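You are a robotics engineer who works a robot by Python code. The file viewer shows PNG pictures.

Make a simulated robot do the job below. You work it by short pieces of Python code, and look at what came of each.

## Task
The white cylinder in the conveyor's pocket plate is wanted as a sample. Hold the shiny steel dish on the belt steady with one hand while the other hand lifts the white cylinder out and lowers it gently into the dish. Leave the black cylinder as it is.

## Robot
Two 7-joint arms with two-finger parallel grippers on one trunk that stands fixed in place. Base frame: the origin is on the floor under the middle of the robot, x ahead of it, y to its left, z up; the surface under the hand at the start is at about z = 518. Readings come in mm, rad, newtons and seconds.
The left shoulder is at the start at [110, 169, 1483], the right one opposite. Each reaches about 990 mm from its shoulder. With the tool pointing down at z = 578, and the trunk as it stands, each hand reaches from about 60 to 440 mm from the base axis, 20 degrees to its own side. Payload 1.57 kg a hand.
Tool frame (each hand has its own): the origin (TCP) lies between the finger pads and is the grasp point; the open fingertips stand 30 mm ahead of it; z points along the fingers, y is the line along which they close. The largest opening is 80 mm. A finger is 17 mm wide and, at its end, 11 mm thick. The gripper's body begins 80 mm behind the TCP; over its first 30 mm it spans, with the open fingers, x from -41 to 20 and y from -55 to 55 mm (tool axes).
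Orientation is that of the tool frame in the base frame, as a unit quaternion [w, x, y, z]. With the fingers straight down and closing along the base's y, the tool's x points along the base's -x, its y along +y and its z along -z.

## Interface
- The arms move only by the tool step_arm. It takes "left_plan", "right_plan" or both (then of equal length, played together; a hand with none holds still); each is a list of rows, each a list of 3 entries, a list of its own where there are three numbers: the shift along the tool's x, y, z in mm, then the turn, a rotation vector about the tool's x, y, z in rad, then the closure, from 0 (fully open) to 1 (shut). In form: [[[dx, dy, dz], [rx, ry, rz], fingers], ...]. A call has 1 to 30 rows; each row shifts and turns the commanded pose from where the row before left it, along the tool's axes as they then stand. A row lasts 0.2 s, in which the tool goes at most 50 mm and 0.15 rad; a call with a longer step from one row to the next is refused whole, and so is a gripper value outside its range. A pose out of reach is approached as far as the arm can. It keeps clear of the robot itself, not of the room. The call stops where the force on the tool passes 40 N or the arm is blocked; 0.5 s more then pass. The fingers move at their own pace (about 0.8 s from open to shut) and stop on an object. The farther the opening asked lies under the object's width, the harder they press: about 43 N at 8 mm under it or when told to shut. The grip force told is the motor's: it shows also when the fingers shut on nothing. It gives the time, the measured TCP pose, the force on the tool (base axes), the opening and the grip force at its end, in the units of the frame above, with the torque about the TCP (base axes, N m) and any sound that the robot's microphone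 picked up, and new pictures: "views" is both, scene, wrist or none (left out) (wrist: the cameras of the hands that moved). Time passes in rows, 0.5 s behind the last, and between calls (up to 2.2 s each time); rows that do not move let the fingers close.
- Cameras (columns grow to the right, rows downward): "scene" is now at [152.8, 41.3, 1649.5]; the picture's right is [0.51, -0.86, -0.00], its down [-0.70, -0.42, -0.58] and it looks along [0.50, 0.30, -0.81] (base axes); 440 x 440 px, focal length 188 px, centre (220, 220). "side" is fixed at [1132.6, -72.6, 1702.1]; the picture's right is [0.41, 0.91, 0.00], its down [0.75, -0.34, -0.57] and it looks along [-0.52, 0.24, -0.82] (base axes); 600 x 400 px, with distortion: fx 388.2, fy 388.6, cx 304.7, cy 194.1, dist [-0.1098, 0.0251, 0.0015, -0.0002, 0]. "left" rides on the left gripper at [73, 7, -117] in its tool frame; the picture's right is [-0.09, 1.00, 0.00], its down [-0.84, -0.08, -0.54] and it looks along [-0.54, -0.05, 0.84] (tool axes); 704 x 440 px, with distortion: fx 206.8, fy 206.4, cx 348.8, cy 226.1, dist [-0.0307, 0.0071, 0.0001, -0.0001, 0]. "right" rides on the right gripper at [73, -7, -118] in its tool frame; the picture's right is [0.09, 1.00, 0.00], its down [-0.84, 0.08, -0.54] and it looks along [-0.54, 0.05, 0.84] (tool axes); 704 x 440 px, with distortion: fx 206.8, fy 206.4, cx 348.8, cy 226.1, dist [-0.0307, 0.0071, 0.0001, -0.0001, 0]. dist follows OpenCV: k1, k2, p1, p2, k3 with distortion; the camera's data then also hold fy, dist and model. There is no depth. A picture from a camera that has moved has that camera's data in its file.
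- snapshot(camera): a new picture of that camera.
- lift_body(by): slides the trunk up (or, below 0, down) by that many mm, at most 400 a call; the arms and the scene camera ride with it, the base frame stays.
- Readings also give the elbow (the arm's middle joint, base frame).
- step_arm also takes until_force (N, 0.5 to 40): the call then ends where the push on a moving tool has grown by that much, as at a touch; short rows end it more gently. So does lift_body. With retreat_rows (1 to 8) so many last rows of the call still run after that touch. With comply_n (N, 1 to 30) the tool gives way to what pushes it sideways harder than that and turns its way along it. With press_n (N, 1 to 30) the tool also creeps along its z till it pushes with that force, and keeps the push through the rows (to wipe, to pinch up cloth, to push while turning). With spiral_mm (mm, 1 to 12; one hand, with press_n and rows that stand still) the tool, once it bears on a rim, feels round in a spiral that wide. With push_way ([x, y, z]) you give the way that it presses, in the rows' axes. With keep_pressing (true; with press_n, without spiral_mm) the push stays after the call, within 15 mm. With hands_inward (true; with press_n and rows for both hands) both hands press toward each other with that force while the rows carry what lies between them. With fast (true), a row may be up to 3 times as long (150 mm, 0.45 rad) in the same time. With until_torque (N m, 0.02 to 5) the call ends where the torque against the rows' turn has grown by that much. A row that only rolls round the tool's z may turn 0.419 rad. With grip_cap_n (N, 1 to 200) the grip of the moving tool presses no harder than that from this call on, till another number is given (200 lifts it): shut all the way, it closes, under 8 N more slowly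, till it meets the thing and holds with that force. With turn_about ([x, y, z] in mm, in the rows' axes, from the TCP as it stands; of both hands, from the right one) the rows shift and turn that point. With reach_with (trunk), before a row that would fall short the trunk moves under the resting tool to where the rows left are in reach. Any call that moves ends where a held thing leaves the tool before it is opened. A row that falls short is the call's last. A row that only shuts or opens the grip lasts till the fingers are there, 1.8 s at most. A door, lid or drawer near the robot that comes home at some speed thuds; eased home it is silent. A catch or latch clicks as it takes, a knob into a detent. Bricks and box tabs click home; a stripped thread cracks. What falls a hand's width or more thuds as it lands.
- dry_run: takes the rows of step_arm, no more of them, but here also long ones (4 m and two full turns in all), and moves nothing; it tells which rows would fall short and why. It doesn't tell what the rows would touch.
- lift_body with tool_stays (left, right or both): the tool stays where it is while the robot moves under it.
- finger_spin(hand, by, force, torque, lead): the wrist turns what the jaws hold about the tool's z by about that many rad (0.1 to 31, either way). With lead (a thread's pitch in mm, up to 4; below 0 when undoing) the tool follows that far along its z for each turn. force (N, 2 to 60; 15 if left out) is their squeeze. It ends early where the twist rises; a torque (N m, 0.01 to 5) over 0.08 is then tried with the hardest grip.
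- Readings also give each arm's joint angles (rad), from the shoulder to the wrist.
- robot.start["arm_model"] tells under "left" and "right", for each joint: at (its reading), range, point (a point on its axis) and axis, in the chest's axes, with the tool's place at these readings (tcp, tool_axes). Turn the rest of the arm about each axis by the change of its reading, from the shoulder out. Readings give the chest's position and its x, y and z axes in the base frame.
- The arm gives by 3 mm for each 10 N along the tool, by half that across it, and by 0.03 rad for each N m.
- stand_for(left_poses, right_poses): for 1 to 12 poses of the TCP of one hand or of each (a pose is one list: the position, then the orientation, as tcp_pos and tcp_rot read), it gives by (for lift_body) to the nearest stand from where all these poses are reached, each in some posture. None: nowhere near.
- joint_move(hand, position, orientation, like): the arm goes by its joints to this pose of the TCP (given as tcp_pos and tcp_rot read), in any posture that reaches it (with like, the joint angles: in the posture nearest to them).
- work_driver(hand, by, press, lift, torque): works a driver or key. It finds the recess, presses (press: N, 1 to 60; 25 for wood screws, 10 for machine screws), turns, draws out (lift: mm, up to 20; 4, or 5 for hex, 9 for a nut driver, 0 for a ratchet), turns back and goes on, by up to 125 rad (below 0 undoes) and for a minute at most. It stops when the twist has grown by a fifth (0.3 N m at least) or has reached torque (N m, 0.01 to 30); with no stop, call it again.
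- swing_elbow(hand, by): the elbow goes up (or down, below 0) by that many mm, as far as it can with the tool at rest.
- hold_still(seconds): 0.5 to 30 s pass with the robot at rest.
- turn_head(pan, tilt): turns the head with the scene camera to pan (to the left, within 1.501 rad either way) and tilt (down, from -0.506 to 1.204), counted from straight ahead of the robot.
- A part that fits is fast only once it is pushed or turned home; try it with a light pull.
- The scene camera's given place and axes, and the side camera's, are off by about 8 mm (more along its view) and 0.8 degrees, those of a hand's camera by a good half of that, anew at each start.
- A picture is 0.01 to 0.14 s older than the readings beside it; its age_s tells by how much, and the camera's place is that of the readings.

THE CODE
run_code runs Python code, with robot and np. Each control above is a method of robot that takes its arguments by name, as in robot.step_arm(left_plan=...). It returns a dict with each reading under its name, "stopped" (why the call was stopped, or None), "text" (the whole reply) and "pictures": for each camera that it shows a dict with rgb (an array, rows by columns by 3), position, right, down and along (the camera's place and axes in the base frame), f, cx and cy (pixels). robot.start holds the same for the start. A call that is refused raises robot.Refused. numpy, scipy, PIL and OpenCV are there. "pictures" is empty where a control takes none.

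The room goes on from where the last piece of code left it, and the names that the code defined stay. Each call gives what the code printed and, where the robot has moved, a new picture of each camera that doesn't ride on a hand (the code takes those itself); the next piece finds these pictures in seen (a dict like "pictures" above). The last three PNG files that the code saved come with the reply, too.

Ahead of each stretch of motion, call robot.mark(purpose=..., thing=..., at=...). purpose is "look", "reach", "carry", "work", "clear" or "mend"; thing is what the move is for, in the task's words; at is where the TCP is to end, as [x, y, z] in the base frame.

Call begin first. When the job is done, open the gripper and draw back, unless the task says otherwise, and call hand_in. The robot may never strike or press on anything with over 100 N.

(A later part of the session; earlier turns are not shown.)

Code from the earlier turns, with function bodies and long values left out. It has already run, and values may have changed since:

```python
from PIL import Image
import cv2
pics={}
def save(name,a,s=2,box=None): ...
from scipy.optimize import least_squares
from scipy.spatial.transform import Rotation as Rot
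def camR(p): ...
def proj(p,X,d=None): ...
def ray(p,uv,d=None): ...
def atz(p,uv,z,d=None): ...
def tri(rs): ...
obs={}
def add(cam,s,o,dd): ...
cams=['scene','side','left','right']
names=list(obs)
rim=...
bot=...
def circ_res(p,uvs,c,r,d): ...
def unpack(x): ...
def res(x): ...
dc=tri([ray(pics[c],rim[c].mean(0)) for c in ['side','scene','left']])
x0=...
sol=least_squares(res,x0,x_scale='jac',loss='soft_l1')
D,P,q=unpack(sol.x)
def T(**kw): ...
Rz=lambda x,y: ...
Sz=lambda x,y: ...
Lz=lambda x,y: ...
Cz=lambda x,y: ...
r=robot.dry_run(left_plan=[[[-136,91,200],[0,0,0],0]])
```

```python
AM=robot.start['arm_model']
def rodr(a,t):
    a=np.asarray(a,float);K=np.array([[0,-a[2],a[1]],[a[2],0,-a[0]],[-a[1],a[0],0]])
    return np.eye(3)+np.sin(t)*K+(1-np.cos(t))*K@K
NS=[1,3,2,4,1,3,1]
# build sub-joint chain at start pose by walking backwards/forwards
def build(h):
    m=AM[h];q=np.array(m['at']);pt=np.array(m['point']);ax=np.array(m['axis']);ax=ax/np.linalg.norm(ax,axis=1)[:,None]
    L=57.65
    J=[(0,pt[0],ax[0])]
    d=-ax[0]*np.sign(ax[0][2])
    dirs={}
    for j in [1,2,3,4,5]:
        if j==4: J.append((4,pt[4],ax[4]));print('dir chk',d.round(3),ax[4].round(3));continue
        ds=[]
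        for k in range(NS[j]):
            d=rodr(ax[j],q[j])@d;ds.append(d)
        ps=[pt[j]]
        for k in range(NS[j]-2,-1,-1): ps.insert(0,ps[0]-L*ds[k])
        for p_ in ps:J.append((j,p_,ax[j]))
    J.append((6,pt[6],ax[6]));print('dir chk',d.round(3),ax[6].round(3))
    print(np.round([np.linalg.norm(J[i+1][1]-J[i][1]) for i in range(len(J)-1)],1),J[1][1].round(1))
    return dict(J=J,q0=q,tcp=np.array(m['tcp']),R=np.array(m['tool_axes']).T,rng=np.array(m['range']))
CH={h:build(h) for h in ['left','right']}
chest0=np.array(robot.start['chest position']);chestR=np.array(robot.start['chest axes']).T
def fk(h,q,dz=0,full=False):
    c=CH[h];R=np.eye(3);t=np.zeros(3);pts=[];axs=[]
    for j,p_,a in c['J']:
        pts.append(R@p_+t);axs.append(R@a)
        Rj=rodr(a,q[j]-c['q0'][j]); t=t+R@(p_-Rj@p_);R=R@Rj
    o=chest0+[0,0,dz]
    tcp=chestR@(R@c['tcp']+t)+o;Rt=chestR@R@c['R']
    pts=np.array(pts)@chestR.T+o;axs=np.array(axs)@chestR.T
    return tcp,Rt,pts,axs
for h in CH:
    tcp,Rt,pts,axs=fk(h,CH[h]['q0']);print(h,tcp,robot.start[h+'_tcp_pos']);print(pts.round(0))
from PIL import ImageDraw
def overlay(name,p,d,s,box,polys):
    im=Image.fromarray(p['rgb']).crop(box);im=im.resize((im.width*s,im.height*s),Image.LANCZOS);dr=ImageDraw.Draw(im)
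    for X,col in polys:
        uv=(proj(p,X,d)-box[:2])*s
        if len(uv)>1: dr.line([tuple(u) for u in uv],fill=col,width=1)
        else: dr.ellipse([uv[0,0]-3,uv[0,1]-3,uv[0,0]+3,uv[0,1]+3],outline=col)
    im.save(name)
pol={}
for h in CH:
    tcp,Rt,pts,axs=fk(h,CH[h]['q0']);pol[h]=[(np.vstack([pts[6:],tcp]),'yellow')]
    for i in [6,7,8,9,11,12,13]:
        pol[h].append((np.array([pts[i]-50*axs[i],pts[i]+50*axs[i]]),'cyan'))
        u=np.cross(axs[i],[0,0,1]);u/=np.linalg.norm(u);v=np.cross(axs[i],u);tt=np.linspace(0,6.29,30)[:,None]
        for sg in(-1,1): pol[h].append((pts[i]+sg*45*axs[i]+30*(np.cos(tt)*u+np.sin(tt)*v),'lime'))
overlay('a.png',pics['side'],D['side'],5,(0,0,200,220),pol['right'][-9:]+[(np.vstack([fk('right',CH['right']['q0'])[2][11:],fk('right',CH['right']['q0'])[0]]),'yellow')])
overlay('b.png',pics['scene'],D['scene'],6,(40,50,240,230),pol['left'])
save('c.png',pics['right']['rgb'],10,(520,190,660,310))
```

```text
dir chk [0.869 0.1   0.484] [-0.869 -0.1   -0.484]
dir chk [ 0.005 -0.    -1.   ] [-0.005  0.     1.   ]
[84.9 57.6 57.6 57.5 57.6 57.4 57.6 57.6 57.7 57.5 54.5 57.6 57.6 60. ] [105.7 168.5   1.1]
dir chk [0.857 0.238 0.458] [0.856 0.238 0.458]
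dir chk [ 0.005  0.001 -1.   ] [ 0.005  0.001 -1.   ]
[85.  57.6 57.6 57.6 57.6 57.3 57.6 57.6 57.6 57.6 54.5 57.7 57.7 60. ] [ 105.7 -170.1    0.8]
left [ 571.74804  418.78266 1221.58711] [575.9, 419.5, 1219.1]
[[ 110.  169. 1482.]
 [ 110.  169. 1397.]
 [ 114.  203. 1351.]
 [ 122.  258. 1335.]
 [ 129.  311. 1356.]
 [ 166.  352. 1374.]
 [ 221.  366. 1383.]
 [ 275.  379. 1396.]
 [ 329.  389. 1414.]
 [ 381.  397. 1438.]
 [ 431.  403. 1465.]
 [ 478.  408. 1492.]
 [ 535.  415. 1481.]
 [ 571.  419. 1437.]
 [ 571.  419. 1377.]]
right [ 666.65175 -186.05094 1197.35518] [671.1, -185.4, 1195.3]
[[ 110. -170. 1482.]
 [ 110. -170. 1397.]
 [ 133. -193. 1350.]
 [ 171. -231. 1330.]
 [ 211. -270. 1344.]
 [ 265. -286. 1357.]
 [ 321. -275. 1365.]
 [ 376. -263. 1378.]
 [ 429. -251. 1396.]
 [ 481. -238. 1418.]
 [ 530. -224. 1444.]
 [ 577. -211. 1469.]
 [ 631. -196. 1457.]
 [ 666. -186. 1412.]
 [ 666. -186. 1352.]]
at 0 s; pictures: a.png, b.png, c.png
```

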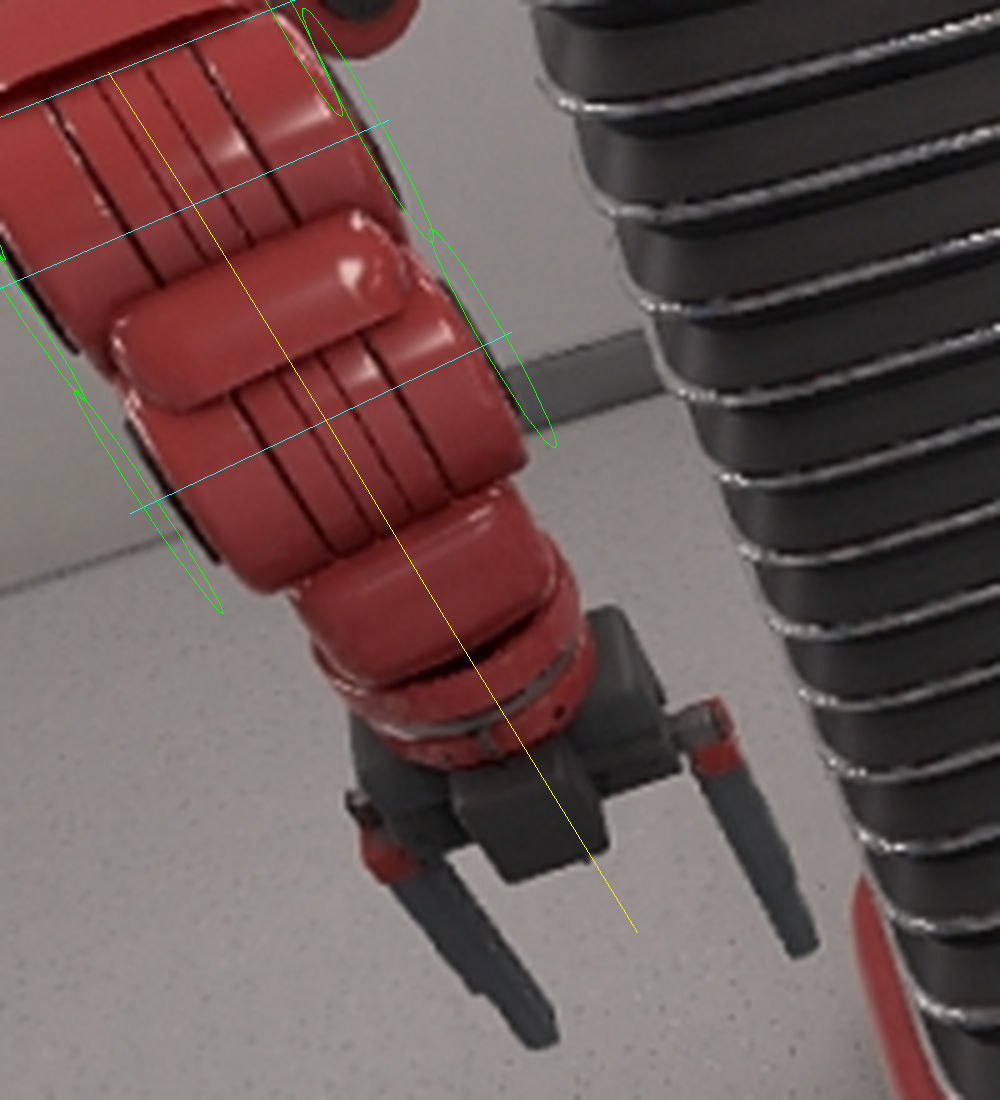

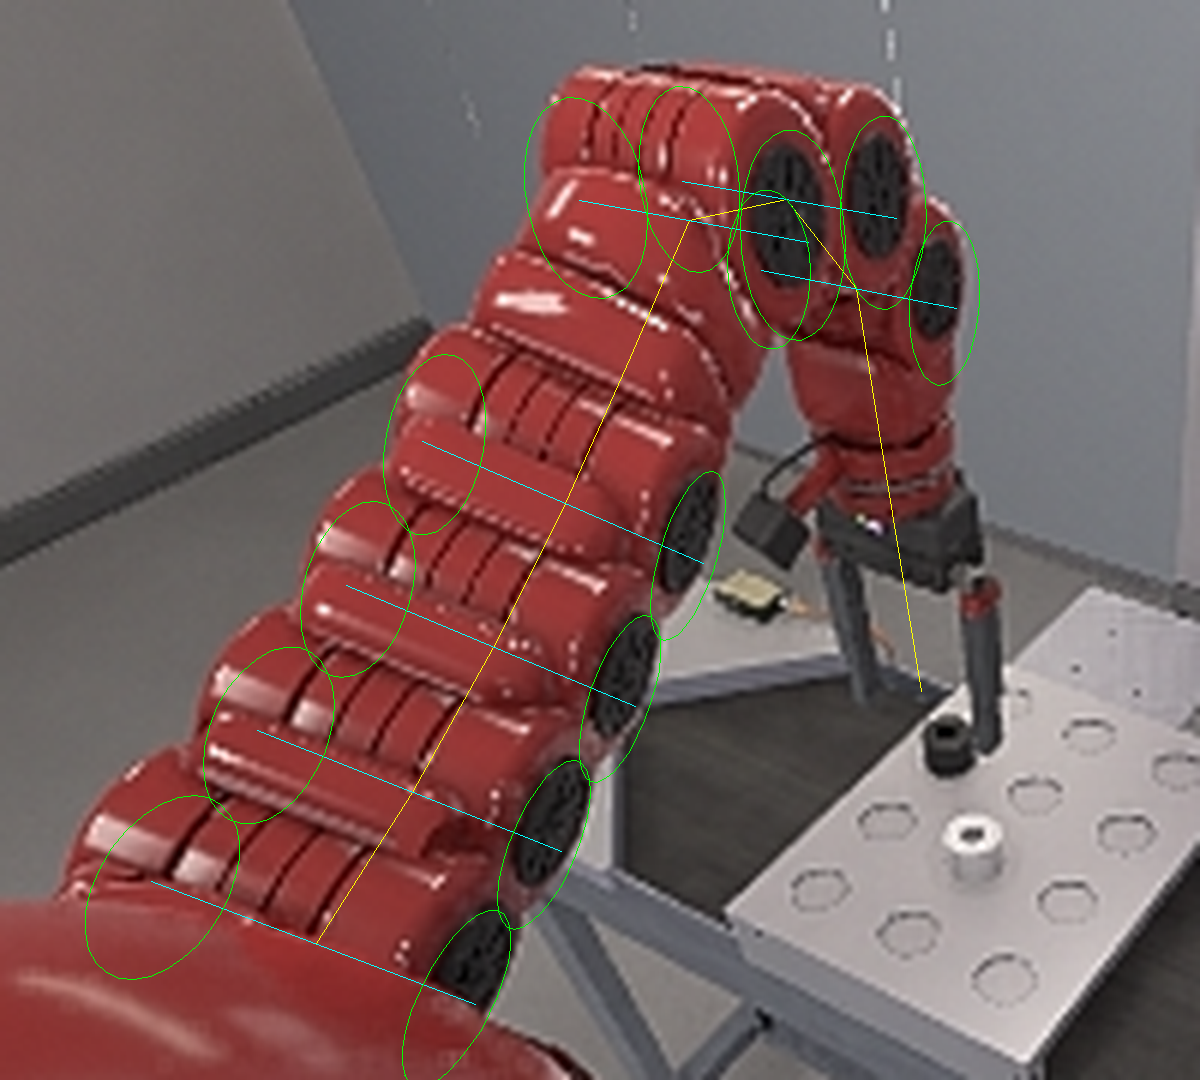

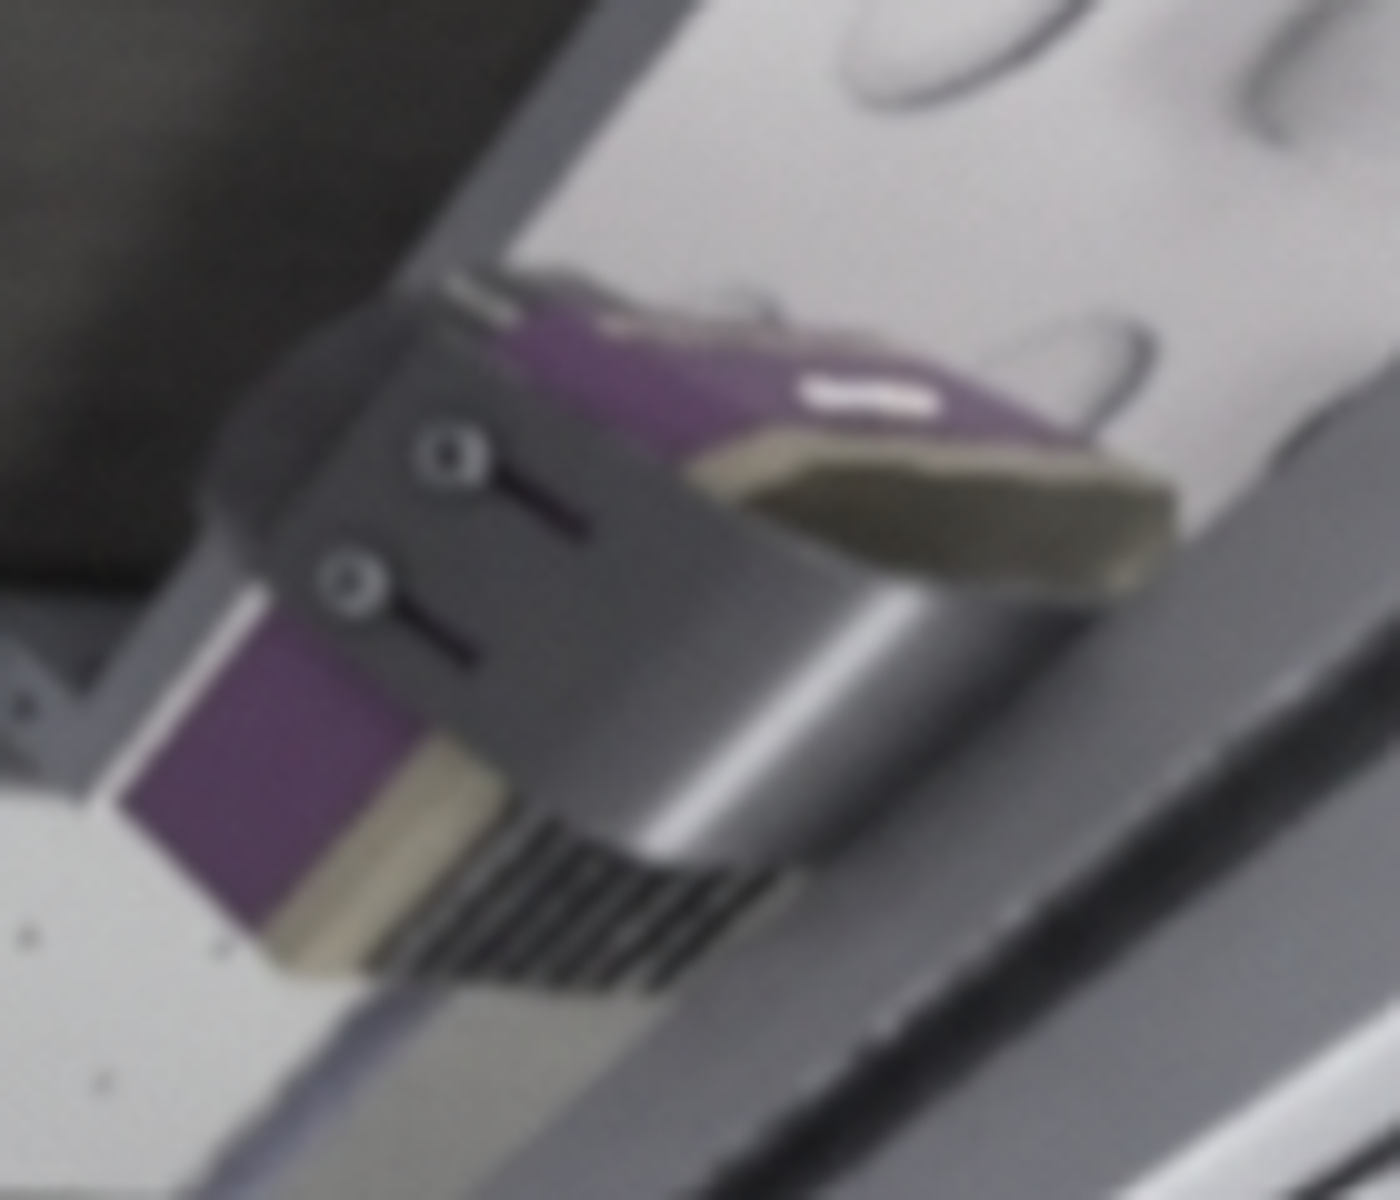

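```python
def toolR(tilt,head):
    t=np.radians(tilt);h=np.radians(head)
    z=np.array([np.sin(t)*np.cos(h),np.sin(t)*np.sin(h),-np.cos(t)]);y=np.array([-np.sin(h),np.cos(h),0])
    return np.stack([np.cross(y,z),y,z],1)
def rimpose(c,rr,wall,az,a,depth=9,ins=9):
    # c rim centre; finger centre line passes the wall point 'depth' down the slope; tip 'ins' beyond
    az=np.radians(az);a=np.radians(a);w=np.radians(wall)
    rad=np.array([np.cos(az),np.sin(az),0]);t=np.array([-np.sin(az),np.cos(az),0]);up=np.array([0,0,1.])
    s=-np.sin(w)*rad-np.cos(w)*up;n=np.cos(w)*rad-np.sin(w)*up
    z=np.cos(a)*s+np.sin(a)*t;y=-n
    pt=np.array(c)+rr*rad+depth*s
    return pt-(30-ins)*z,np.stack([np.cross(y,z),y,z],1)
def jac(h,q,dz):
    tcp,Rt,pts,axs=fk(h,q,dz);Jm=np.zeros((6,7))
    for (j,_,_),p_,a in zip(CH[h]['J'],pts,axs):
        Jm[:3,j]+=np.cross(a,tcp-p_);Jm[3:,j]+=a*200
    return tcp,Rt,Jm
def ik(h,p,R,dz,q,fix=None,it=60):
    q=np.array(q,float);rg=CH[h]['rng']
    for i in range(it):
        tcp,Rt,Jm=jac(h,q,dz);e=np.concatenate([p-tcp,200*Rot.from_matrix(R@Rt.T).as_rotvec()])
        if np.linalg.norm(e)<0.2:break
        if fix is not None:Jm[:,fix]=0
        for k in range(3):
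            dq=Jm.T@np.linalg.solve(Jm@Jm.T+100*np.eye(6),e)
            bad=((q<=rg[:,0]+1e-6)&(dq<0))|((q>=rg[:,1]-1e-6)&(dq>0))
            if not bad.any():break
            Jm[:,bad]=0
        m=np.abs(dq).max()
        if m>0.15:dq*=0.15/m
        q=np.clip(q+dq,rg[:,0],rg[:,1])
    return q,np.linalg.norm(e)
BOX={'beam':([472,122,1148],[1010,168,1192]),'scan':([690,95,1045],[796,176,1150]),'post':([968,122,800],[1010,168,1192]),
'plate':([549,349,800],[969,672,904]),'belt':([560,-125,700],[960,1200,825]),'rail':([540,-120,700],[568,1200,852]),'black':([786,586,900],[838,638,939])}
def boxd(X,b):
    lo,hi=np.array(b[0]),np.array(b[1]);d=np.maximum(lo-X,X-hi)
    return np.linalg.norm(np.maximum(d,0),axis=1)+np.minimum(d.max(1),0)
def grid(xs,ys,zs): return np.array([[x,y,z] for x in xs for y in ys for z in zs],float)
def handpts(gap=80,fingers=True):
    body=grid([-41,-20,0,20],np.linspace(-55,55,7),[-80,-95,-110,-125])
    tt=np.linspace(0,6.28,12,endpoint=False)
    wr=np.array([[42*np.cos(t),42*np.sin(t),z] for t in tt for z in(-130,-155,-185)])
    cam=np.array([[73+a*0.84+b*0.54,y,-117+a*0.54-b*0.84] for a in(-22,0,22) for b in(-2,25) for y in(-28,0,28)])
    f=[]
    for sg in(-1,1):
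        for z in np.arange(30,-81,-5):
            th=11 if z>0 else 15
            for x in(-8.5,0,8.5):
                for y in(0,th): f.append([x,sg*(gap/2+y),z])
    return np.vstack([body,wr,cam]+([np.array(f)] if fingers else []))
def armpts(h,q,dz):
    tcp,Rt,pts,axs=fk(h,q,dz);X=[]
    for i in range(2,14):
        a=axs[i] if i!=10 else axs[9]
        for s in(-18,0,18):X.append(pts[i]+s*a)
    return np.array(X),tcp,Rt
def clear(h,q,dz,gap=60):
    X,tcp,Rt=armpts(h,q,dz);H=handpts(gap,False)@Rt.T+tcp
    return {k:int(min(boxd(X,b).min()-38,boxd(H,b).min())) for k,b in BOX.items()}
def sweep(h,p,R,dz,show=True):
    out=[]
    for q3 in np.linspace(-0.6,0.6,13):
        for seed in([1.4,0.45,q3,0.2,0,-0.4,0],[1.0,0.3,q3,0.1,0,-0.3,0]):
            q,e=ik(h,p,R,dz,seed,fix=2)
            if e<1:
                out.append(q)
                if show: c=clear(h,q,dz);print('  ',q.round(2),fk(h,q,dz)[2][9].round(0),c)
                break
    return out
for dz in(-280,-350,-420):
    print('dz',dz)
    R=toolR(50,-10);print(' dish above');sweep('left',np.array([819,32,915]),R,dz)
    R=toolR(50,0);print(' under beam');sweep('left',np.array([701,145,925]),R,dz)
    R=toolR(50,25);print(' cyl');sweep('left',np.array([701,506,937]),R,dz)
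    p,R=rimpose([830,30,864.5],63,21,-65,50);print(' right');sweep('right',p,R,dz)
```

```text
63 -0.09] [427. 359. 944.] {'beam': 185, 'scan': 238, 'post': 388, 'plate': 30, 'belt': 109, 'rail': 82, 'black': 166}
   [ 0.56  0.38  0.    0.4   0.1  -0.63 -0.05] [423. 366. 944.] {'beam': 188, 'scan': 238, 'post': 388, 'plate': 30, 'belt': 109, 'rail': 82, 'black': 166}
   [ 0.48  0.38  0.1   0.4   0.23 -0.63 -0.01] [418. 373. 945.] {'beam': 191, 'scan': 238, 'post': 388, 'plate': 30, 'belt': 109, 'rail': 82, 'black': 166}
   [ 0.39  0.38  0.2   0.39  0.36 -0.62  0.02] [412. 377. 947.] {'beam': 192, 'scan': 238, 'post': 388, 'plate': 30, 'belt': 109, 'rail': 82, 'black': 166}
   [ 0.29  0.38  0.3   0.38  0.47 -0.61  0.04] [406. 378. 952.] {'beam': 193, 'scan': 238, 'post': 388, 'plate': 30, 'belt': 109, 'rail': 82, 'black': 166}
   [ 0.17  0.39  0.4   0.36  0.57 -0.59  0.04] [401. 375. 957.] {'beam': 191, 'scan': 238, 'post': 388, 'plate': 30, 'belt': 109, 'rail': 82, 'black': 166}
   [ 0.04  0.39  0.5   0.33  0.65 -0.57  0.01] [397. 367. 964.] {'beam': 187, 'scan': 238, 'post': 388, 'plate': 30, 'belt': 109, 'rail': 82, 'black': 166}
   [-0.12  0.4   0.6   0.29  0.69 -0.54 -0.06] [396. 352. 973.] {'beam': 181, 'scan': 238, 'post': 388, 'plate': 30, 'belt': 109, 'rail': 82, 'black': 166}
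 right
   [ 0.61  0.57 -0.4   0.    0.65 -0.3  -0.23] [ 505. -217. 1017.] {'beam': 235, 'scan': 148, 'post': 225, 'plate': 381, 'belt': 31, 'rail': 118, 'black': 617}
   [ 0.45  0.48 -0.3   0.13  0.44 -0.4  -0.14] [ 509. -205.  967.] {'beam': 235, 'scan': 148, 'post': 225, 'plate': 381, 'belt': 31, 'rail': 100, 'black': 617}
   [ 0.3   0.45 -0.2   0.17  0.46 -0.44 -0.15] [ 512. -195.  952.] {'beam': 235, 'scan': 148, 'post': 225, 'plate': 381, 'belt': 31, 'rail': 82, 'black': 617}
   [ 0.17  0.44 -0.1   0.2   0.52 -0.46 -0.15] [ 513. -188.  945.] {'beam': 235, 'scan': 148, 'post': 225, 'plate': 381, 'belt': 31, 'rail': 71, 'black': 617}
   [ 0.03  0.44  0.    0.2   0.59 -0.47 -0.17] [ 514. -184.  942.] {'beam': 235, 'scan': 148, 'post': 225, 'plate': 381, 'belt': 31, 'rail': 66, 'black': 617}
   [-0.1   0.44  0.1   0.2   0.67 -0.47 -0.2 ] [ 513. -179.  944.] {'beam': 235, 'scan': 148, 'post': 225, 'plate': 381, 'belt': 31, 'rail': 64, 'black': 617}
   [-0.24  0.45  0.2   0.18  0.74 -0.47 -0.24] [ 511. -172.  949.] {'beam': 234, 'scan': 148, 'post': 225, 'plate': 381, 'belt': 31, 'rail': 66, 'black': 616}
   [-0.38  0.46  0.3   0.15  0.79 -0.46 -0.32] [ 507. -162.  960.] {'beam': 235, 'scan': 148, 'post': 225, 'plate': 381, 'belt': 31, 'rail': 74, 'black': 617}
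   [-0.55  0.51  0.4   0.09  0.78 -0.44 -0.48] [ 502. -146.  984.] {'beam': 235, 'scan': 148, 'post': 225, 'plate': 381, 'belt': 31, 'rail': 97, 'black': 617}
dz -420
 dish above
   [ 0.54  0.56 -0.5   0.16 -0.16 -0.48  0.27] [478. 142. 980.] {'beam': 44, 'scan': -5, 'post': 176, 'plate': 165, 'belt': 87, 'rail': 101, 'black': 486}
   [ 0.34  0.5  -0.4   0.23 -0.24 -0.53  0.15] [485. 119. 956.] {'beam': 50, 'scan': -4, 'post': 176, 'plate': 180, 'belt': 87, 'rail': 74, 'black': 486}
   [ 0.18  0.48 -0.3   0.27 -0.23 -0.56  0.08] [490. 106. 946.] {'beam': 53, 'scan': -4, 'post': 176, 'plate': 193, 'belt': 87, 'rail': 62, 'black': 486}
   [ 0.05  0.47 -0.2   0.29 -0.17 -0.57  0.04] [493.  98. 940.] {'beam': 54, 'scan': -4, 'post': 176, 'plate': 201, 'belt': 87, 'rail': 56, 'black': 486}
   [-0.08  0.47 -0.1   0.3  -0.1  -0.58  0.02] [495.  94. 937.] {'beam': 55, 'scan': -3, 'post': 176, 'plate': 206, 'belt': 86, 'rail': 54, 'black': 486}
   [-0.2   0.47  0.    0.3  -0.02 -0.58  0.01] [496.  91. 936.] {'beam': 56, 'scan': -3, 'post': 176, 'plate': 209, 'belt': 86, 'rail': 55, 'black': 486}
   [-0.32  0.47  0.1   0.3   0.06 -0.58 -0.  ] [495.  89. 937.] {'beam': 56, 'scan': -3, 'post': 176, 'plate': 211, 'belt': 87, 'rail': 57, 'black': 486}
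   [-0.44  0.48  0.2   0.29  0.14 -0.57 -0.02] [491.  86. 940.] {'beam': 56, 'scan': -3, 'post': 176, 'plate': 216, 'belt': 87, 'rail': 62, 'black': 486}
   [-0.58  0.48  0.3   0.27  0.19 -0.56 -0.05] [485.  80. 946.] {'beam': 56, 'scan': -3, 'post': 176, 'plate': 224, 'belt': 87, 'rail': 69, 'black': 486}
   [-0.74  0.5   0.4   0.23  0.21 -0.53 -0.12] [475.  70. 956.] {'beam': 56, 'scan': -2, 'post': 176, 'plate': 238, 'belt': 87, 'rail': 83, 'black': 486}
   [-0.94  0.56  0.5   0.16  0.12 -0.48 -0.24] [460.  51. 981.] {'beam': 55, 'scan': -1, 'post': 176, 'plate': 254, 'belt': 87, 'rail': 105, 'black': 486}
 under beam
   [ 0.3   0.38 -0.6   0.46 -1.05 -0.67 -0.36] [411.  76. 932.] {'beam': 38, 'scan': 44, 'post': 301, 'plate': 159, 'belt': 97, 'rail': 70, 'black': 410}
   [-0.42  0.38  0.6   0.46  0.96 -0.68  0.42] [419. 224. 932.] {'beam': 38, 'scan': 44, 'post': 301, 'plate': 144, 'belt': 96, 'rail': 69, 'black': 409}
 cyl
   [ 1.42  0.54 -0.6   0.22 -0.15 -0.53  0.16] [377. 389. 978.] {'beam': 195, 'scan': 239, 'post': 388, 'plate': 30, 'belt': 109, 'rail': 82, 'black': 166}
   [ 1.18  0.48 -0.5   0.29 -0.26 -0.59  0.03] [403. 372. 956.] {'beam': 190, 'scan': 238, 'post': 388, 'plate': 30, 'belt': 109, 'rail': 82, 'black': 166}
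   [ 1.02  0.46 -0.4   0.33 -0.25 -0.62 -0.04] [417. 366. 948.] {'beam': 188, 'scan': 238, 'post': 388, 'plate': 30, 'belt': 109, 'rail': 82, 'black': 166}
   [ 0.89  0.46 -0.3   0.35 -0.19 -0.64 -0.06] [426. 365. 942.] {'beam': 188, 'scan': 238, 'post': 388, 'plate': 30, 'belt': 109, 'rail': 82, 'black': 166}
   [ 0.77  0.45 -0.2   0.36 -0.1  -0.65 -0.06] [431. 366. 939.] {'beam': 189, 'scan': 238, 'post': 388, 'plate': 30, 'belt': 109, 'rail': 82, 'black': 166}
   [ 0.66  0.45 -0.1   0.37 -0.   -0.66 -0.05] [432. 369. 937.] {'beam': 190, 'scan': 238, 'post': 388, 'plate': 30, 'belt': 109, 'rail': 82, 'black': 166}
   [ 0.56  0.45  0.    0.37  0.11 -0.66 -0.04] [432. 372. 936.] {'beam': 191, 'scan': 238, 'post': 388, 'plate': 30, 'belt': 109, 'rail': 82, 'black': 166}
   [ 0.46  0.45  0.1   0.37  0.21 -0.66 -0.03] [430. 374. 937.] {'beam': 192, 'scan': 238, 'post': 388, 'plate': 30, 'belt': 109, 'rail': 82, 'black': 166}
   [ 0.35  0.45  0.2   0.36  0.31 -0.65 -0.02] [426. 373. 939.] {'beam': 192, 'scan': 238, 'post': 388, 'plate': 30, 'belt': 109, 'rail': 82, 'black': 166}
   [ 0.24  0.46  0.3   0.35  0.39 -0.64 -0.03] [423. 370. 942.] {'beam': 190, 'scan': 238, 'post': 388, 'plate': 30, 'belt': 109, 'rail': 82, 'black': 166}
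   [ 0.1   0.46  0.4   0.33  0.45 -0.62 -0.07] [420. 361. 947.] {'beam': 186, 'scan': 238, 'post': 388, 'plate': 30, 'belt': 109, 'rail': 82, 'black': 166}
   [-0.06  0.48  0.5   0.29  0.46 -0.6  -0.14] [420. 345. 956.] {'beam': 179, 'scan': 239, 'post': 388, 'plate': 30, 'belt': 109, 'rail': 82, 'black': 166}
   [-0.28  0.52  0.6   0.23  0.36 -0.56 -0.29] [423. 316. 974.] {'beam': 166, 'scan': 239, 'post': 388, 'plate': 30, 'belt': 109, 'rail': 82, 'black': 166}
 right
   [ 0.47  0.55 -0.3   0.09  0.54 -0.4  -0.09] [ 512. -211.  961.] {'beam': 235, 'scan': 148, 'post': 225, 'plate': 381, 'belt': 31, 'rail': 96, 'black': 617}
   [ 0.32  0.52 -0.2   0.15  0.51 -0.45 -0.08] [ 517. -200.  940.] {'beam': 235, 'scan': 148, 'post': 225, 'plate': 381, 'belt': 31, 'rail': 73, 'black': 617}
   [ 0.17  0.5  -0.1   0.18  0.54 -0.48 -0.09] [ 520. -192.  932.] {'beam': 235, 'scan': 148, 'post': 225, 'plate': 381, 'belt': 31, 'rail': 60, 'black': 617}
   [ 0.04  0.5   0.    0.19  0.59 -0.49 -0.12] [ 521. -185.  928.] {'beam': 235, 'scan': 148, 'post': 225, 'plate': 381, 'belt': 31, 'rail': 53, 'black': 617}
   [-0.1   0.5   0.1   0.18  0.64 -0.5  -0.15] [ 520. -178.  929.] {'beam': 235, 'scan': 148, 'post': 225, 'plate': 381, 'belt': 31, 'rail': 50, 'black': 617}
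   [-0.24  0.51  0.2   0.17  0.69 -0.5  -0.21] [ 517. -169.  935.] {'beam': 235, 'scan': 148, 'post': 225, 'plate': 381, 'belt': 31, 'rail': 52, 'black': 617}
   [-0.4   0.53  0.3   0.13  0.69 -0.49 -0.31] [ 511. -157.  948.] {'beam': 235, 'scan': 148, 'post': 225, 'plate': 381, 'belt': 31, 'rail': 63, 'black': 617}
   [-0.57  0.61  0.4   0.03  0.58 -0.44 -0.51] [ 502. -141.  987.] {'beam': 235, 'scan': 148, 'post': 225, 'plate': 381, 'belt': 31, 'rail': 103, 'black': 617}
at 0 s; pictures: none, as the robot has not moved
```

```python
def ring(c,r,z,n=40):
    t=np.linspace(0,2*np.pi,n);return np.stack([c[0]+r*np.cos(t),c[1]+r*np.sin(t),z+0*t],1)
def boxl(lo,hi,col):
    o=[]
    for z in(lo[2],hi[2]):o.append((np.array([[lo[0],lo[1],z],[hi[0],lo[1],z],[hi[0],hi[1],z],[lo[0],hi[1],z],[lo[0],lo[1],z]]),col))
    return o
def gam(p,g=0.55):
    p=dict(p);p['rgb']=(255*(p['rgb']/255.)**g).astype(np.uint8);return p
pl=boxl([700,102,1088],[792,166,1125],'yellow')+[(ring((730,134),28,1060),'cyan'),(ring((730,134),28,1040),'lime')]
overlay('a.png',gam(pics['right']),D['right'],10,(520,190,660,310),pl)
overlay('b.png',gam(pics['left']),D['left'],12,(140,235,240,325),pl)
overlay('c.png',gam(pics['scene']),D['scene'],16,(250,165,320,225),pl)
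```

```text
at 0 s; pictures: a.png, b.png, c.png
```

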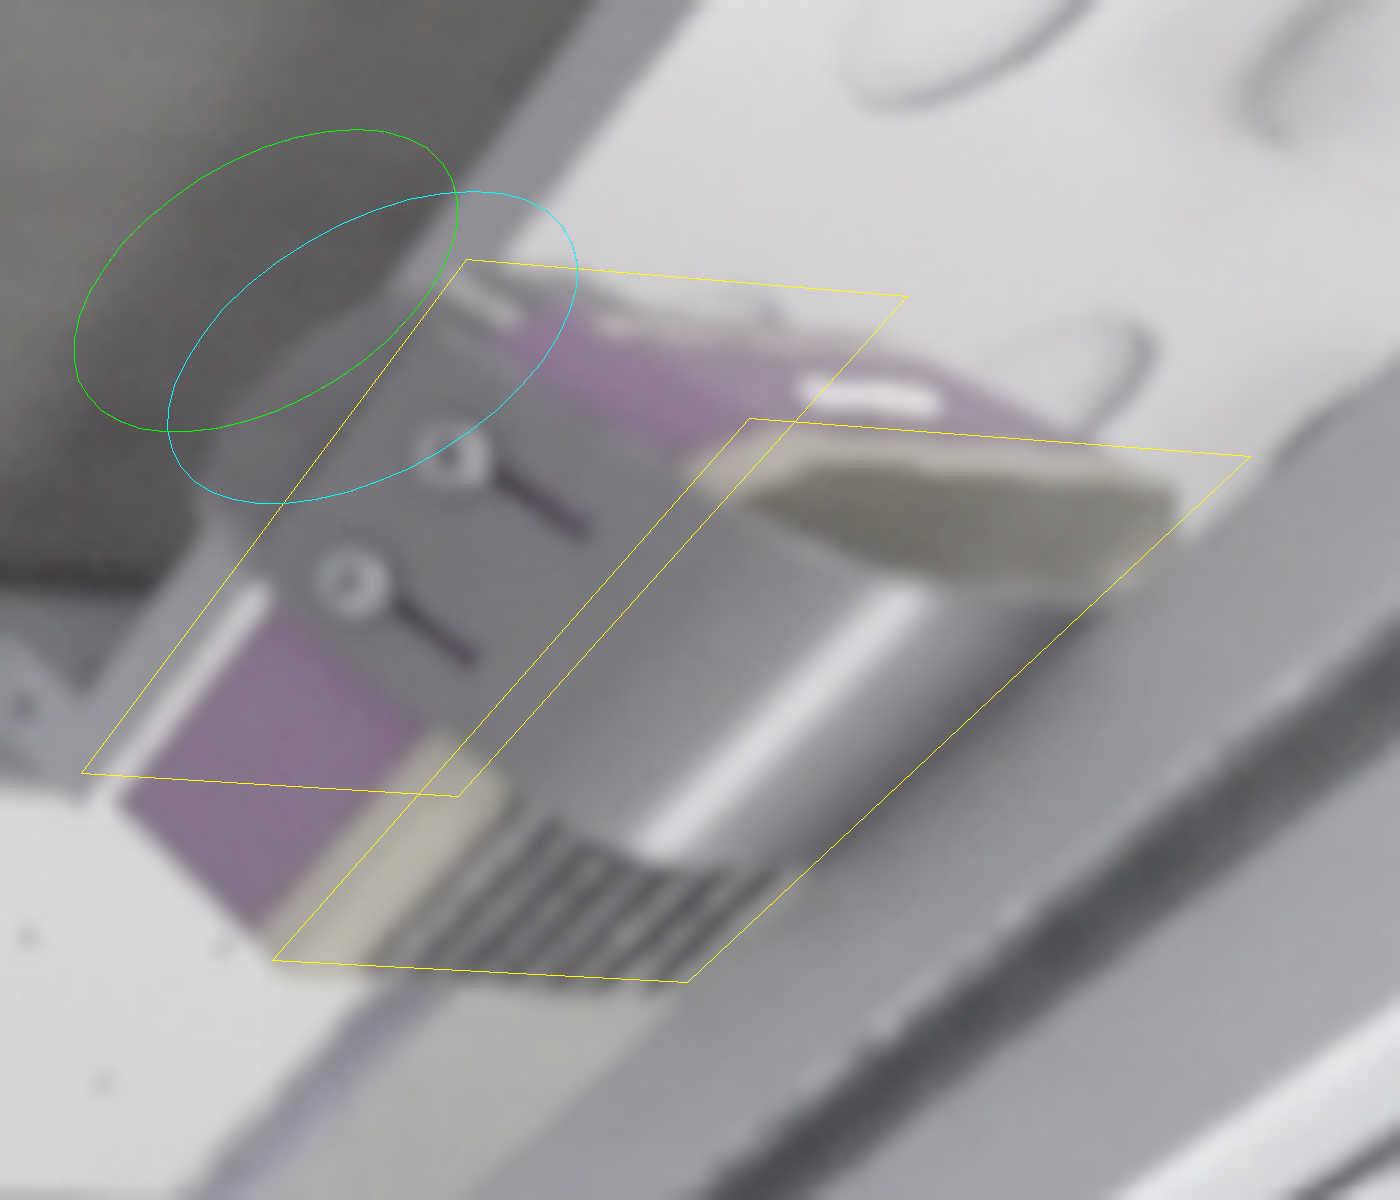

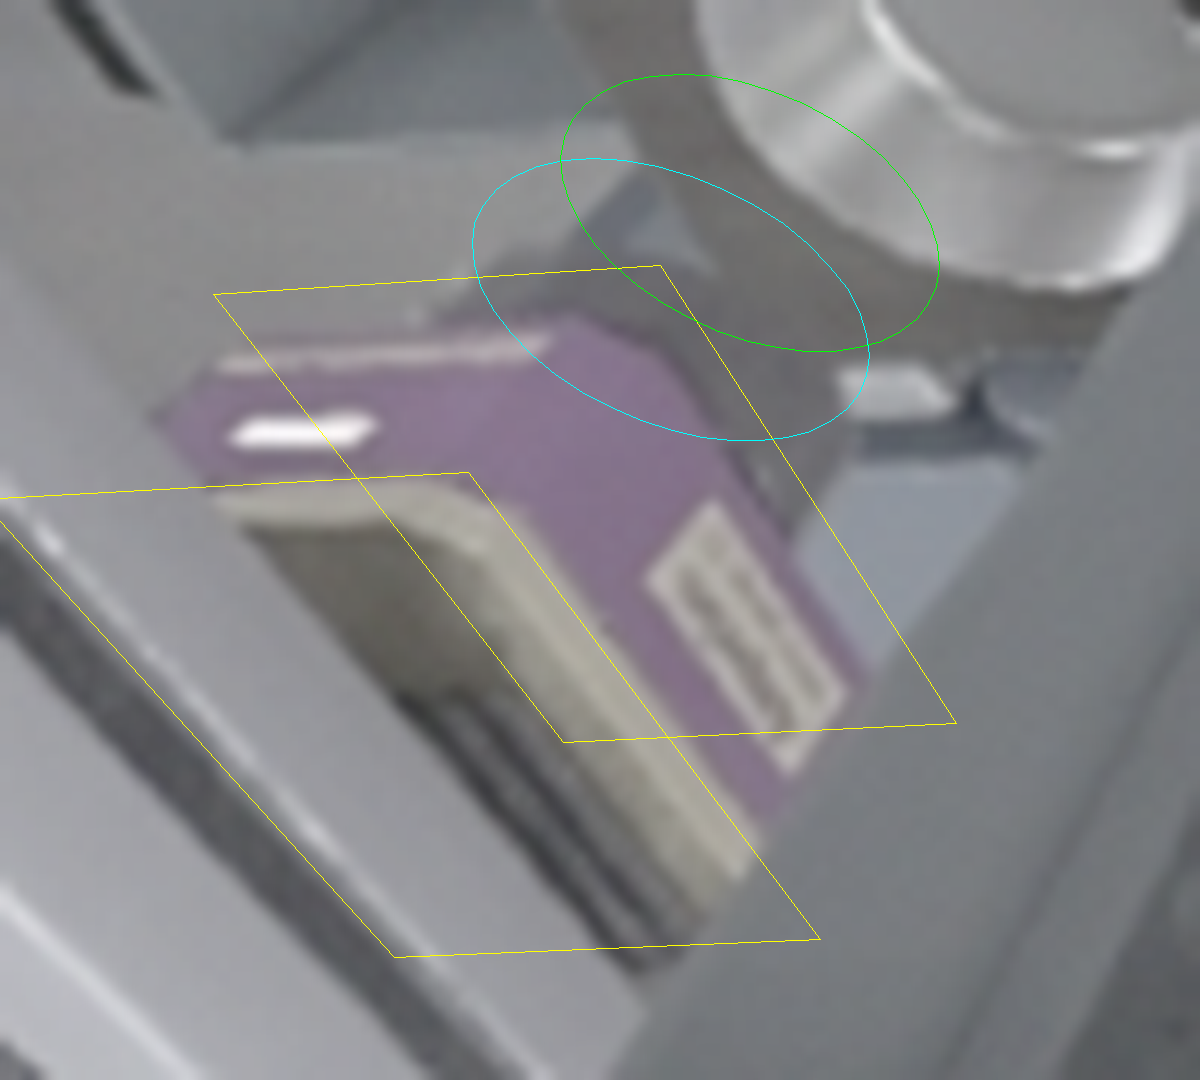

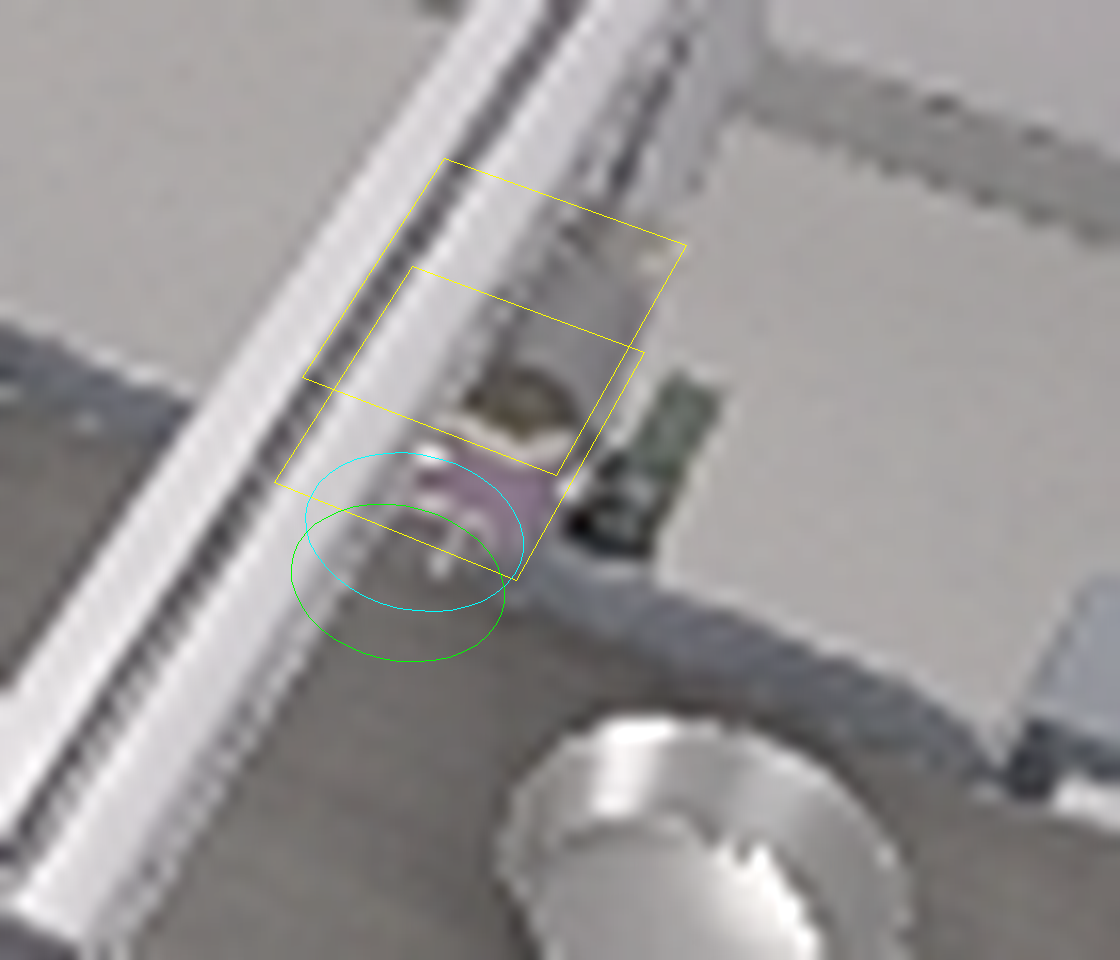

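```python
BOX['scan']=([698,95,1086],[796,170,1150]);BOX['lens']=([710,104,1056],[774,165,1090])
from scipy.spatial import cKDTree
def cylpose(c,ztop,tilt,head,below=11,ins=14):
    R=toolR(tilt,head);return np.array([c[0],c[1],ztop-below])-(30-ins)*R[:,2],R
def handhand(pl,Rl,gl,pr,Rr,gr):
    A=handpts(gl)@Rl.T+pl;B=handpts(gr)@Rr.T+pr;n=len(handpts(0,False))
    return round(cKDTree(A).query(B)[0].min(),1),round(min(cKDTree(A[:n]).query(B)[0].min(),cKDTree(A).query(B[:n])[0].min()),1)
def summ(h,p,R,dz):
    qs=sweep(h,p,R,dz,False)
    if not qs:return None
    cs=[clear(h,q,dz) for q in qs]
    mid=qs[len(qs)//2]
    return len(qs),mid.round(2),{k:(min(c[k] for c in cs),cs[len(qs)//2][k]) for k in cs[0] if min(c[k] for c in cs)<60}
for dz in(-300,-350):
  for tilt in(50,55):
    print('dz',dz,'tilt',tilt)
    p,R=cylpose((830,32),864.5+12+40,tilt,-8);print('  above',p.round(0),summ('left',p,R,dz))
    p,R=cylpose((760,145),864.5+20+40,tilt,-3);print('  beam',p.round(0),summ('left',p,R,dz))
    p,R=cylpose((712,511),939,tilt,25);print('  cyl',p.round(0),summ('left',p,R,dz))
  for az,a in[(-65,50),(-60,55),(-55,58),(-60,60),(-50,62)]:
    p,R=rimpose([830,30,864.5],63,21,az,a);pl_,Rl_=cylpose((830,32),866,53,-8)
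    print('  right',az,a,p.round(0),R[:,2].round(2),summ('right',p,R,dz),handhand(pl_,Rl_,58,p,R,1))
```

```text
dz -300 tilt 50
  above [818.  34. 916.] (13, array([-0.21,  0.37,  0.  ,  0.34, -0.05, -0.53,  0.04]), {'beam': (44, 54), 'scan': (14, 16), 'lens': (20, 22)})
  beam [748. 146. 924.] (13, array([-0.03,  0.29,  0.  ,  0.49,  0.02, -0.65, -0.01]), {'beam': (32, 45), 'scan': (51, 51), 'lens': (35, 35)})
  cyl [701. 506. 938.] (13, array([ 0.56,  0.34,  0.  ,  0.41,  0.1 , -0.6 , -0.06]), {'plate': (31, 31)})
dz -300 tilt 55
  above [817.  34. 915.] (13, array([-0.21,  0.34,  0.  ,  0.36, -0.06, -0.5 ,  0.05]), {'scan': (33, 35), 'lens': (33, 34)})
  beam [747. 146. 923.] (13, array([-0.03,  0.26,  0.  ,  0.51,  0.02, -0.62, -0.01]), {'beam': (49, 63), 'rail': (58, 58), 'lens': (46, 46)})
  cyl [700. 505. 937.] (13, array([ 0.56,  0.31,  0.  ,  0.44,  0.11, -0.58, -0.06]), {'plate': (18, 18)})
  right -65 50 [843. -35. 869.] [ 0.6   0.53 -0.6 ] (9, array([ 0.03,  0.41,  0.  ,  0.2 ,  0.61, -0.44, -0.23]), {'belt': (30, 31)}) (np.float64(6.6), np.float64(18.7))
  right -60 55 [847. -34. 867.] [ 0.61  0.59 -0.54] (8, array([-0.08,  0.41,  0.1 ,  0.18,  0.81, -0.42, -0.39]), {'belt': (18, 18)}) (np.float64(8.6), np.float64(25.6))
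  right -55 58 [852. -32. 866.] [ 0.59  0.64 -0.49] (6, array([-0.06,  0.43,  0.1 ,  0.13,  0.91, -0.4 , -0.57]), {'belt': (11, 11)}) (np.float64(10.5), np.float64(30.8))
  right -60 60 [846. -34. 866.] [ 0.66  0.59 -0.47] (10, array([-0.07,  0.38,  0.1 ,  0.21,  0.85, -0.39, -0.37]), {'belt': (5, 6)}) (np.float64(8.3), np.float64(24.3))
  right -50 62 [856. -30. 865.] [ 0.57  0.7  -0.44] (4, array([-0.05,  0.46,  0.1 ,  0.08,  1.05, -0.38, -0.8 ]), {'belt': (2, 3)}) (np.float64(12.4), np.float64(36.6))
dz -350 tilt 50
  above [818.  34. 916.] (13, array([-0.21,  0.41,  0.  ,  0.33, -0.06, -0.56,  0.04]), {'beam': (42, 55), 'scan': (13, 17), 'lens': (20, 22)})
  beam [748. 146. 924.] (11, array([-0.08,  0.34,  0.1 ,  0.48,  0.2 , -0.68,  0.08]), {'beam': (36, 46), 'scan': (51, 51), 'lens': (35, 35)})
  cyl [701. 506. 938.] (13, array([ 0.56,  0.38,  0.  ,  0.4 ,  0.1 , -0.63, -0.05]), {'plate': (31, 31)})
dz -350 tilt 55
  above [817.  34. 915.] (13, array([-0.21,  0.37,  0.  ,  0.36, -0.06, -0.54,  0.04]), {'scan': (33, 35), 'rail': (54, 54), 'lens': (33, 34)})
  beam [747. 146. 923.] (13, array([-0.03,  0.31,  0.  ,  0.5 ,  0.02, -0.66, -0.01]), {'beam': (52, 63), 'rail': (58, 58), 'lens': (46, 46)})
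  cyl [700. 505. 937.] (13, array([ 0.57,  0.36,  0.  ,  0.43,  0.11, -0.61, -0.05]), {'plate': (18, 18)})
  right -65 50 [843. -35. 869.] [ 0.6   0.53 -0.6 ] (9, array([ 0.03,  0.44,  0.  ,  0.2 ,  0.59, -0.47, -0.17]), {'belt': (31, 31)}) (np.float64(6.6), np.float64(18.7))
  right -60 55 [847. -34. 867.] [ 0.61  0.59 -0.54] (8, array([-0.08,  0.44,  0.1 ,  0.19,  0.78, -0.45, -0.31]), {'belt': (18, 18)}) (np.float64(8.6), np.float64(25.6))
  right -55 58 [852. -32. 866.] [ 0.59  0.64 -0.49] (7, array([ 0.08,  0.45,  0.  ,  0.15,  0.8 , -0.42, -0.44]), {'belt': (11, 11)}) (np.float64(10.5), np.float64(30.8))
  right -60 60 [846. -34. 866.] [ 0.66  0.59 -0.47] (10, array([-0.07,  0.4 ,  0.1 ,  0.23,  0.81, -0.43, -0.28]), {'belt': (6, 6), 'rail': (44, 44)}) (np.float64(8.3), np.float64(24.3))
  right -50 62 [856. -30. 865.] [ 0.57  0.7  -0.44] (6, array([-0.04,  0.47,  0.1 ,  0.1 ,  0.99, -0.41, -0.67]), {'belt': (2, 3)}) (np.float64(12.4), np.float64(36.6))
at 0 s; pictures: none, as the robot has not moved
```

```python
from scipy.spatial.transform import Slerp
ST=dict(robot.start)
def q2R(q): return Rot.from_quat([q[1],q[2],q[3],q[0]]).as_matrix()
def R2q(R): x=Rot.from_matrix(R).as_quat();return [x[3],x[0],x[1],x[2]]
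def pose(h): return np.array(ST[h+'_tcp_pos'],float),q2R(ST[h+'_tcp_rot'])
def rows_from(p,R,wps):
    rows=[]
    for p2,R2,g in wps:
        rows.append([[float(v) for v in R.T@(p2-p)],[float(v) for v in Rot.from_matrix(R.T@R2).as_rotvec()],float(g)]);p,R=p2,R2
    return rows
G=lambda gap:1-gap/80
up=np.array([0,0,1.])
DZ=-300;off=-DZ*up
for az,a in[(-58,50),(-55,50),(-55,53),(-52,54)]:
    p,R=rimpose([830,30,864.5],63,21,az,a);pl_,Rl_=cylpose((830,32),866,53,-8)
    print('  right',az,a,p.round(0),R[:,2].round(2),summ('right',p,R,DZ),handhand(pl_,Rl_,58,p,R,1))
    pc,Rc=cylpose((712,511),939,53,22);pb,Rb=cylpose((750,160),925,53,0);pa,Ra=cylpose((830,32),917,53,-8)
    Lw=[(pc+off-50*Rc[:,2]+20*up,Rc,0),(pc+off,Rc,0),(pc+off+30*up,Rc,G(50)),(pb+off,Rb,G(50)),(pa+off,Ra,G(50)),(pl_+off,Rl_,G(50)),(pl_+off,Rl_,G(58))]
    Rw=[(p+off+45*up-20*R[:,2],R,G(30))]+[(p+off,R,1)]*6
    print(robot.dry_run(left_plan=rows_from(*pose('left'),Lw),right_plan=rows_from(*pose('right'),Rw))['text'])
```

```text
right -58 50 [851. -33. 869.] [ 0.53  0.6  -0.6 ] (5, array([ 0.06,  0.48,  0.  ,  0.1 ,  0.73, -0.41, -0.48]), {'belt': (31, 31)}) (np.float64(9.7), np.float64(26.5))
left hand would fall short: row 1, 2, 3, 4, 5, 6, 7 (row 1: joint 3, 6 at its end (1 is at the shoulder); short by 102.0 mm and 0.785 rad; another posture of the arm reaches the last pose; with reach_with the robot looks for a place from which the rows are in reach)
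  right -55 50 [854. -32. 869.] [ 0.5   0.63 -0.6 ] None (np.float64(11.1), np.float64(30.1))
left hand would fall short: row 1, 2, 3, 4, 5, 6, 7 (row 1: joint 3, 6 at its end (1 is at the shoulder); short by 102.0 mm and 0.785 rad; another posture of the arm reaches the last pose; with reach_with the robot looks for a place from which the rows are in reach)
  right -55 53 [853. -32. 868.] [ 0.53  0.63 -0.56] (4, array([-0.07,  0.48,  0.1 ,  0.07,  0.86, -0.4 , -0.64]), {'belt': (23, 23)}) (np.float64(10.9), np.float64(30.7))
left hand would fall short: row 1, 2, 3, 4, 5, 6, 7 (row 1: joint 3, 6 at its end (1 is at the shoulder); short by 103.0 mm and 0.785 rad; another posture of the arm reaches the last pose; with reach_with the robot looks for a place from which the rows are in reach)
  right -52 54 [856. -31. 868.] [ 0.51  0.66 -0.55] None (np.float64(12.4), np.float64(34.4))
left hand would fall short: row 1, 2, 3, 4, 5, 6, 7 (row 1: joint 3, 6 at its end (1 is at the shoulder); short by 103.0 mm and 0.785 rad; another posture of the arm reaches the last pose; with reach_with the robot looks for a place from which the rows are in reach)
at 0 s; pictures: scene, side
```

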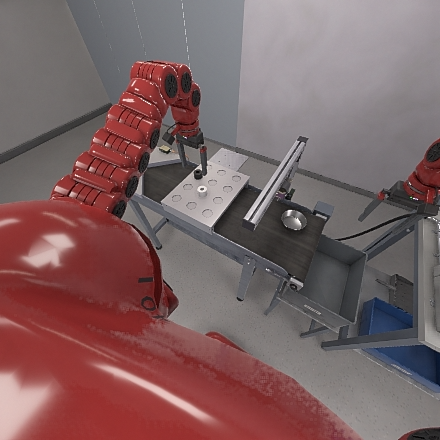

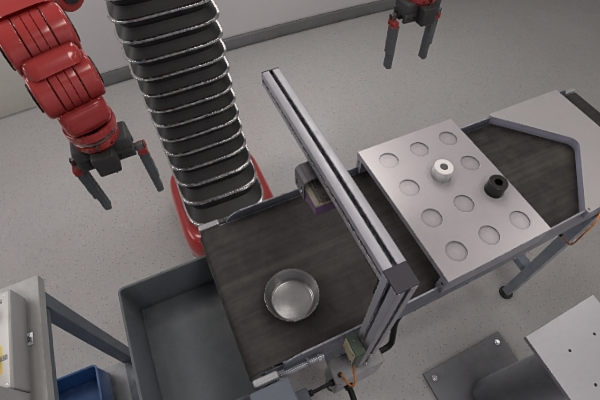

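```python
def ease(n): 
    s=np.linspace(0,1,n+1)[1:];return 0.35*s+0.65*(0.5-0.5*np.cos(np.pi*s))
def jpath(h,q0,q1,dz,n,g0,g1,pend=None,Rend=None):
    p0,R0=pose(h);f0=fk(h,q0,dz);e0=p0-f0[0];E0=Rot.from_matrix(R0@f0[1].T).as_rotvec();w=[]
    for s in ease(n):
        f=fk(h,q0+(q1-q0)*s,dz);w.append((f[0]+e0*(1-s),Rot.from_rotvec(E0*(1-s)).as_matrix()@f[1],g0+(g1-g0)*s))
    return w
def chk(rows): return max(np.linalg.norm(r[0]) for r in rows).round(1),max(np.linalg.norm(r[1]) for r in rows).round(3)
AZ,AA=-58,52
pr,Rr=rimpose([830,30,864.5],63,21,AZ,AA)
pc,Rc=cylpose((712,511),939,53,22)
pLpre=pc-45*Rc[:,2]+22*up
pRpre=pr-30*Rr[:,2]+38*up
print(pLpre,pRpre)
qL,e=ik('left',pLpre,Rc,DZ,[0.9,0.35,-0.3,0.4,-0.2,-0.6,-0.1],fix=2);print(qL.round(2),e)
qR,e=ik('right',pRpre,Rr,DZ,[0.3,0.45,-0.15,0.2,0.5,-0.45,-0.3],fix=2);print(qR.round(2),e)
n=12
Lw=jpath('left',CH['left']['q0'],qL,0,n,0,0);Rw=jpath('right',CH['right']['q0'],qR,0,n,0,G(34))
for a,b in zip(Lw,Rw):print(a[0].round(0),b[0].round(0))
print(chk(rows_from(*pose('left'),Lw)),chk(rows_from(*pose('right'),Rw)))
Lw2=Lw+[(pLpre+off,Rc,0),(pc+off,Rc,0),(pc+off+30*up,Rc,G(50)),(pb+off,Rb,G(50)),(pa+off,Ra,G(50)),(pl_+off,Rl_,G(50)),(pl_+off,Rl_,G(58))]
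Rw2=Rw+[(pr+off,Rr,1)]*7
print(robot.dry_run(left_plan=rows_from(*pose('left'),Lw2),right_plan=rows_from(*pose('right'),Rw2))['text'])
```

```text
[666.83060101 492.7503782  986.71071641] [833.55674767 -51.53098866 923.4110208 ]
[ 0.79  0.34 -0.3   0.46 -0.3  -0.65 -0.3 ] 0.0008901188230178831
[ 0.3   0.46 -0.15  0.17  0.62 -0.46 -0.3 ] 0.06509549681070534
[ 591.  417. 1228.] [ 680. -176. 1196.]
[ 613.  414. 1241.] [ 693. -161. 1198.]
[ 638.  412. 1259.] [ 709. -144. 1201.]
[ 662.  413. 1278.] [ 727. -124. 1205.]
[ 682.  418. 1295.] [ 747. -105. 1209.]
[ 696.  428. 1308.] [ 766.  -89. 1214.]
[ 702.  442. 1313.] [ 784.  -75. 1218.]
[ 700.  457. 1312.] [ 800.  -65. 1221.]
[ 693.  470. 1306.] [ 812.  -59. 1223.]
[ 684.  481. 1299.] [ 822.  -55. 1224.]
[ 674.  488. 1292.] [ 829.  -53. 1224.]
[ 667.  493. 1287.] [ 834.  -52. 1223.]
(np.float64(30.8), np.float64(0.128)) (np.float64(27.6), np.float64(0.124))
every row is in reach
at 0 s; pictures: scene, side
```

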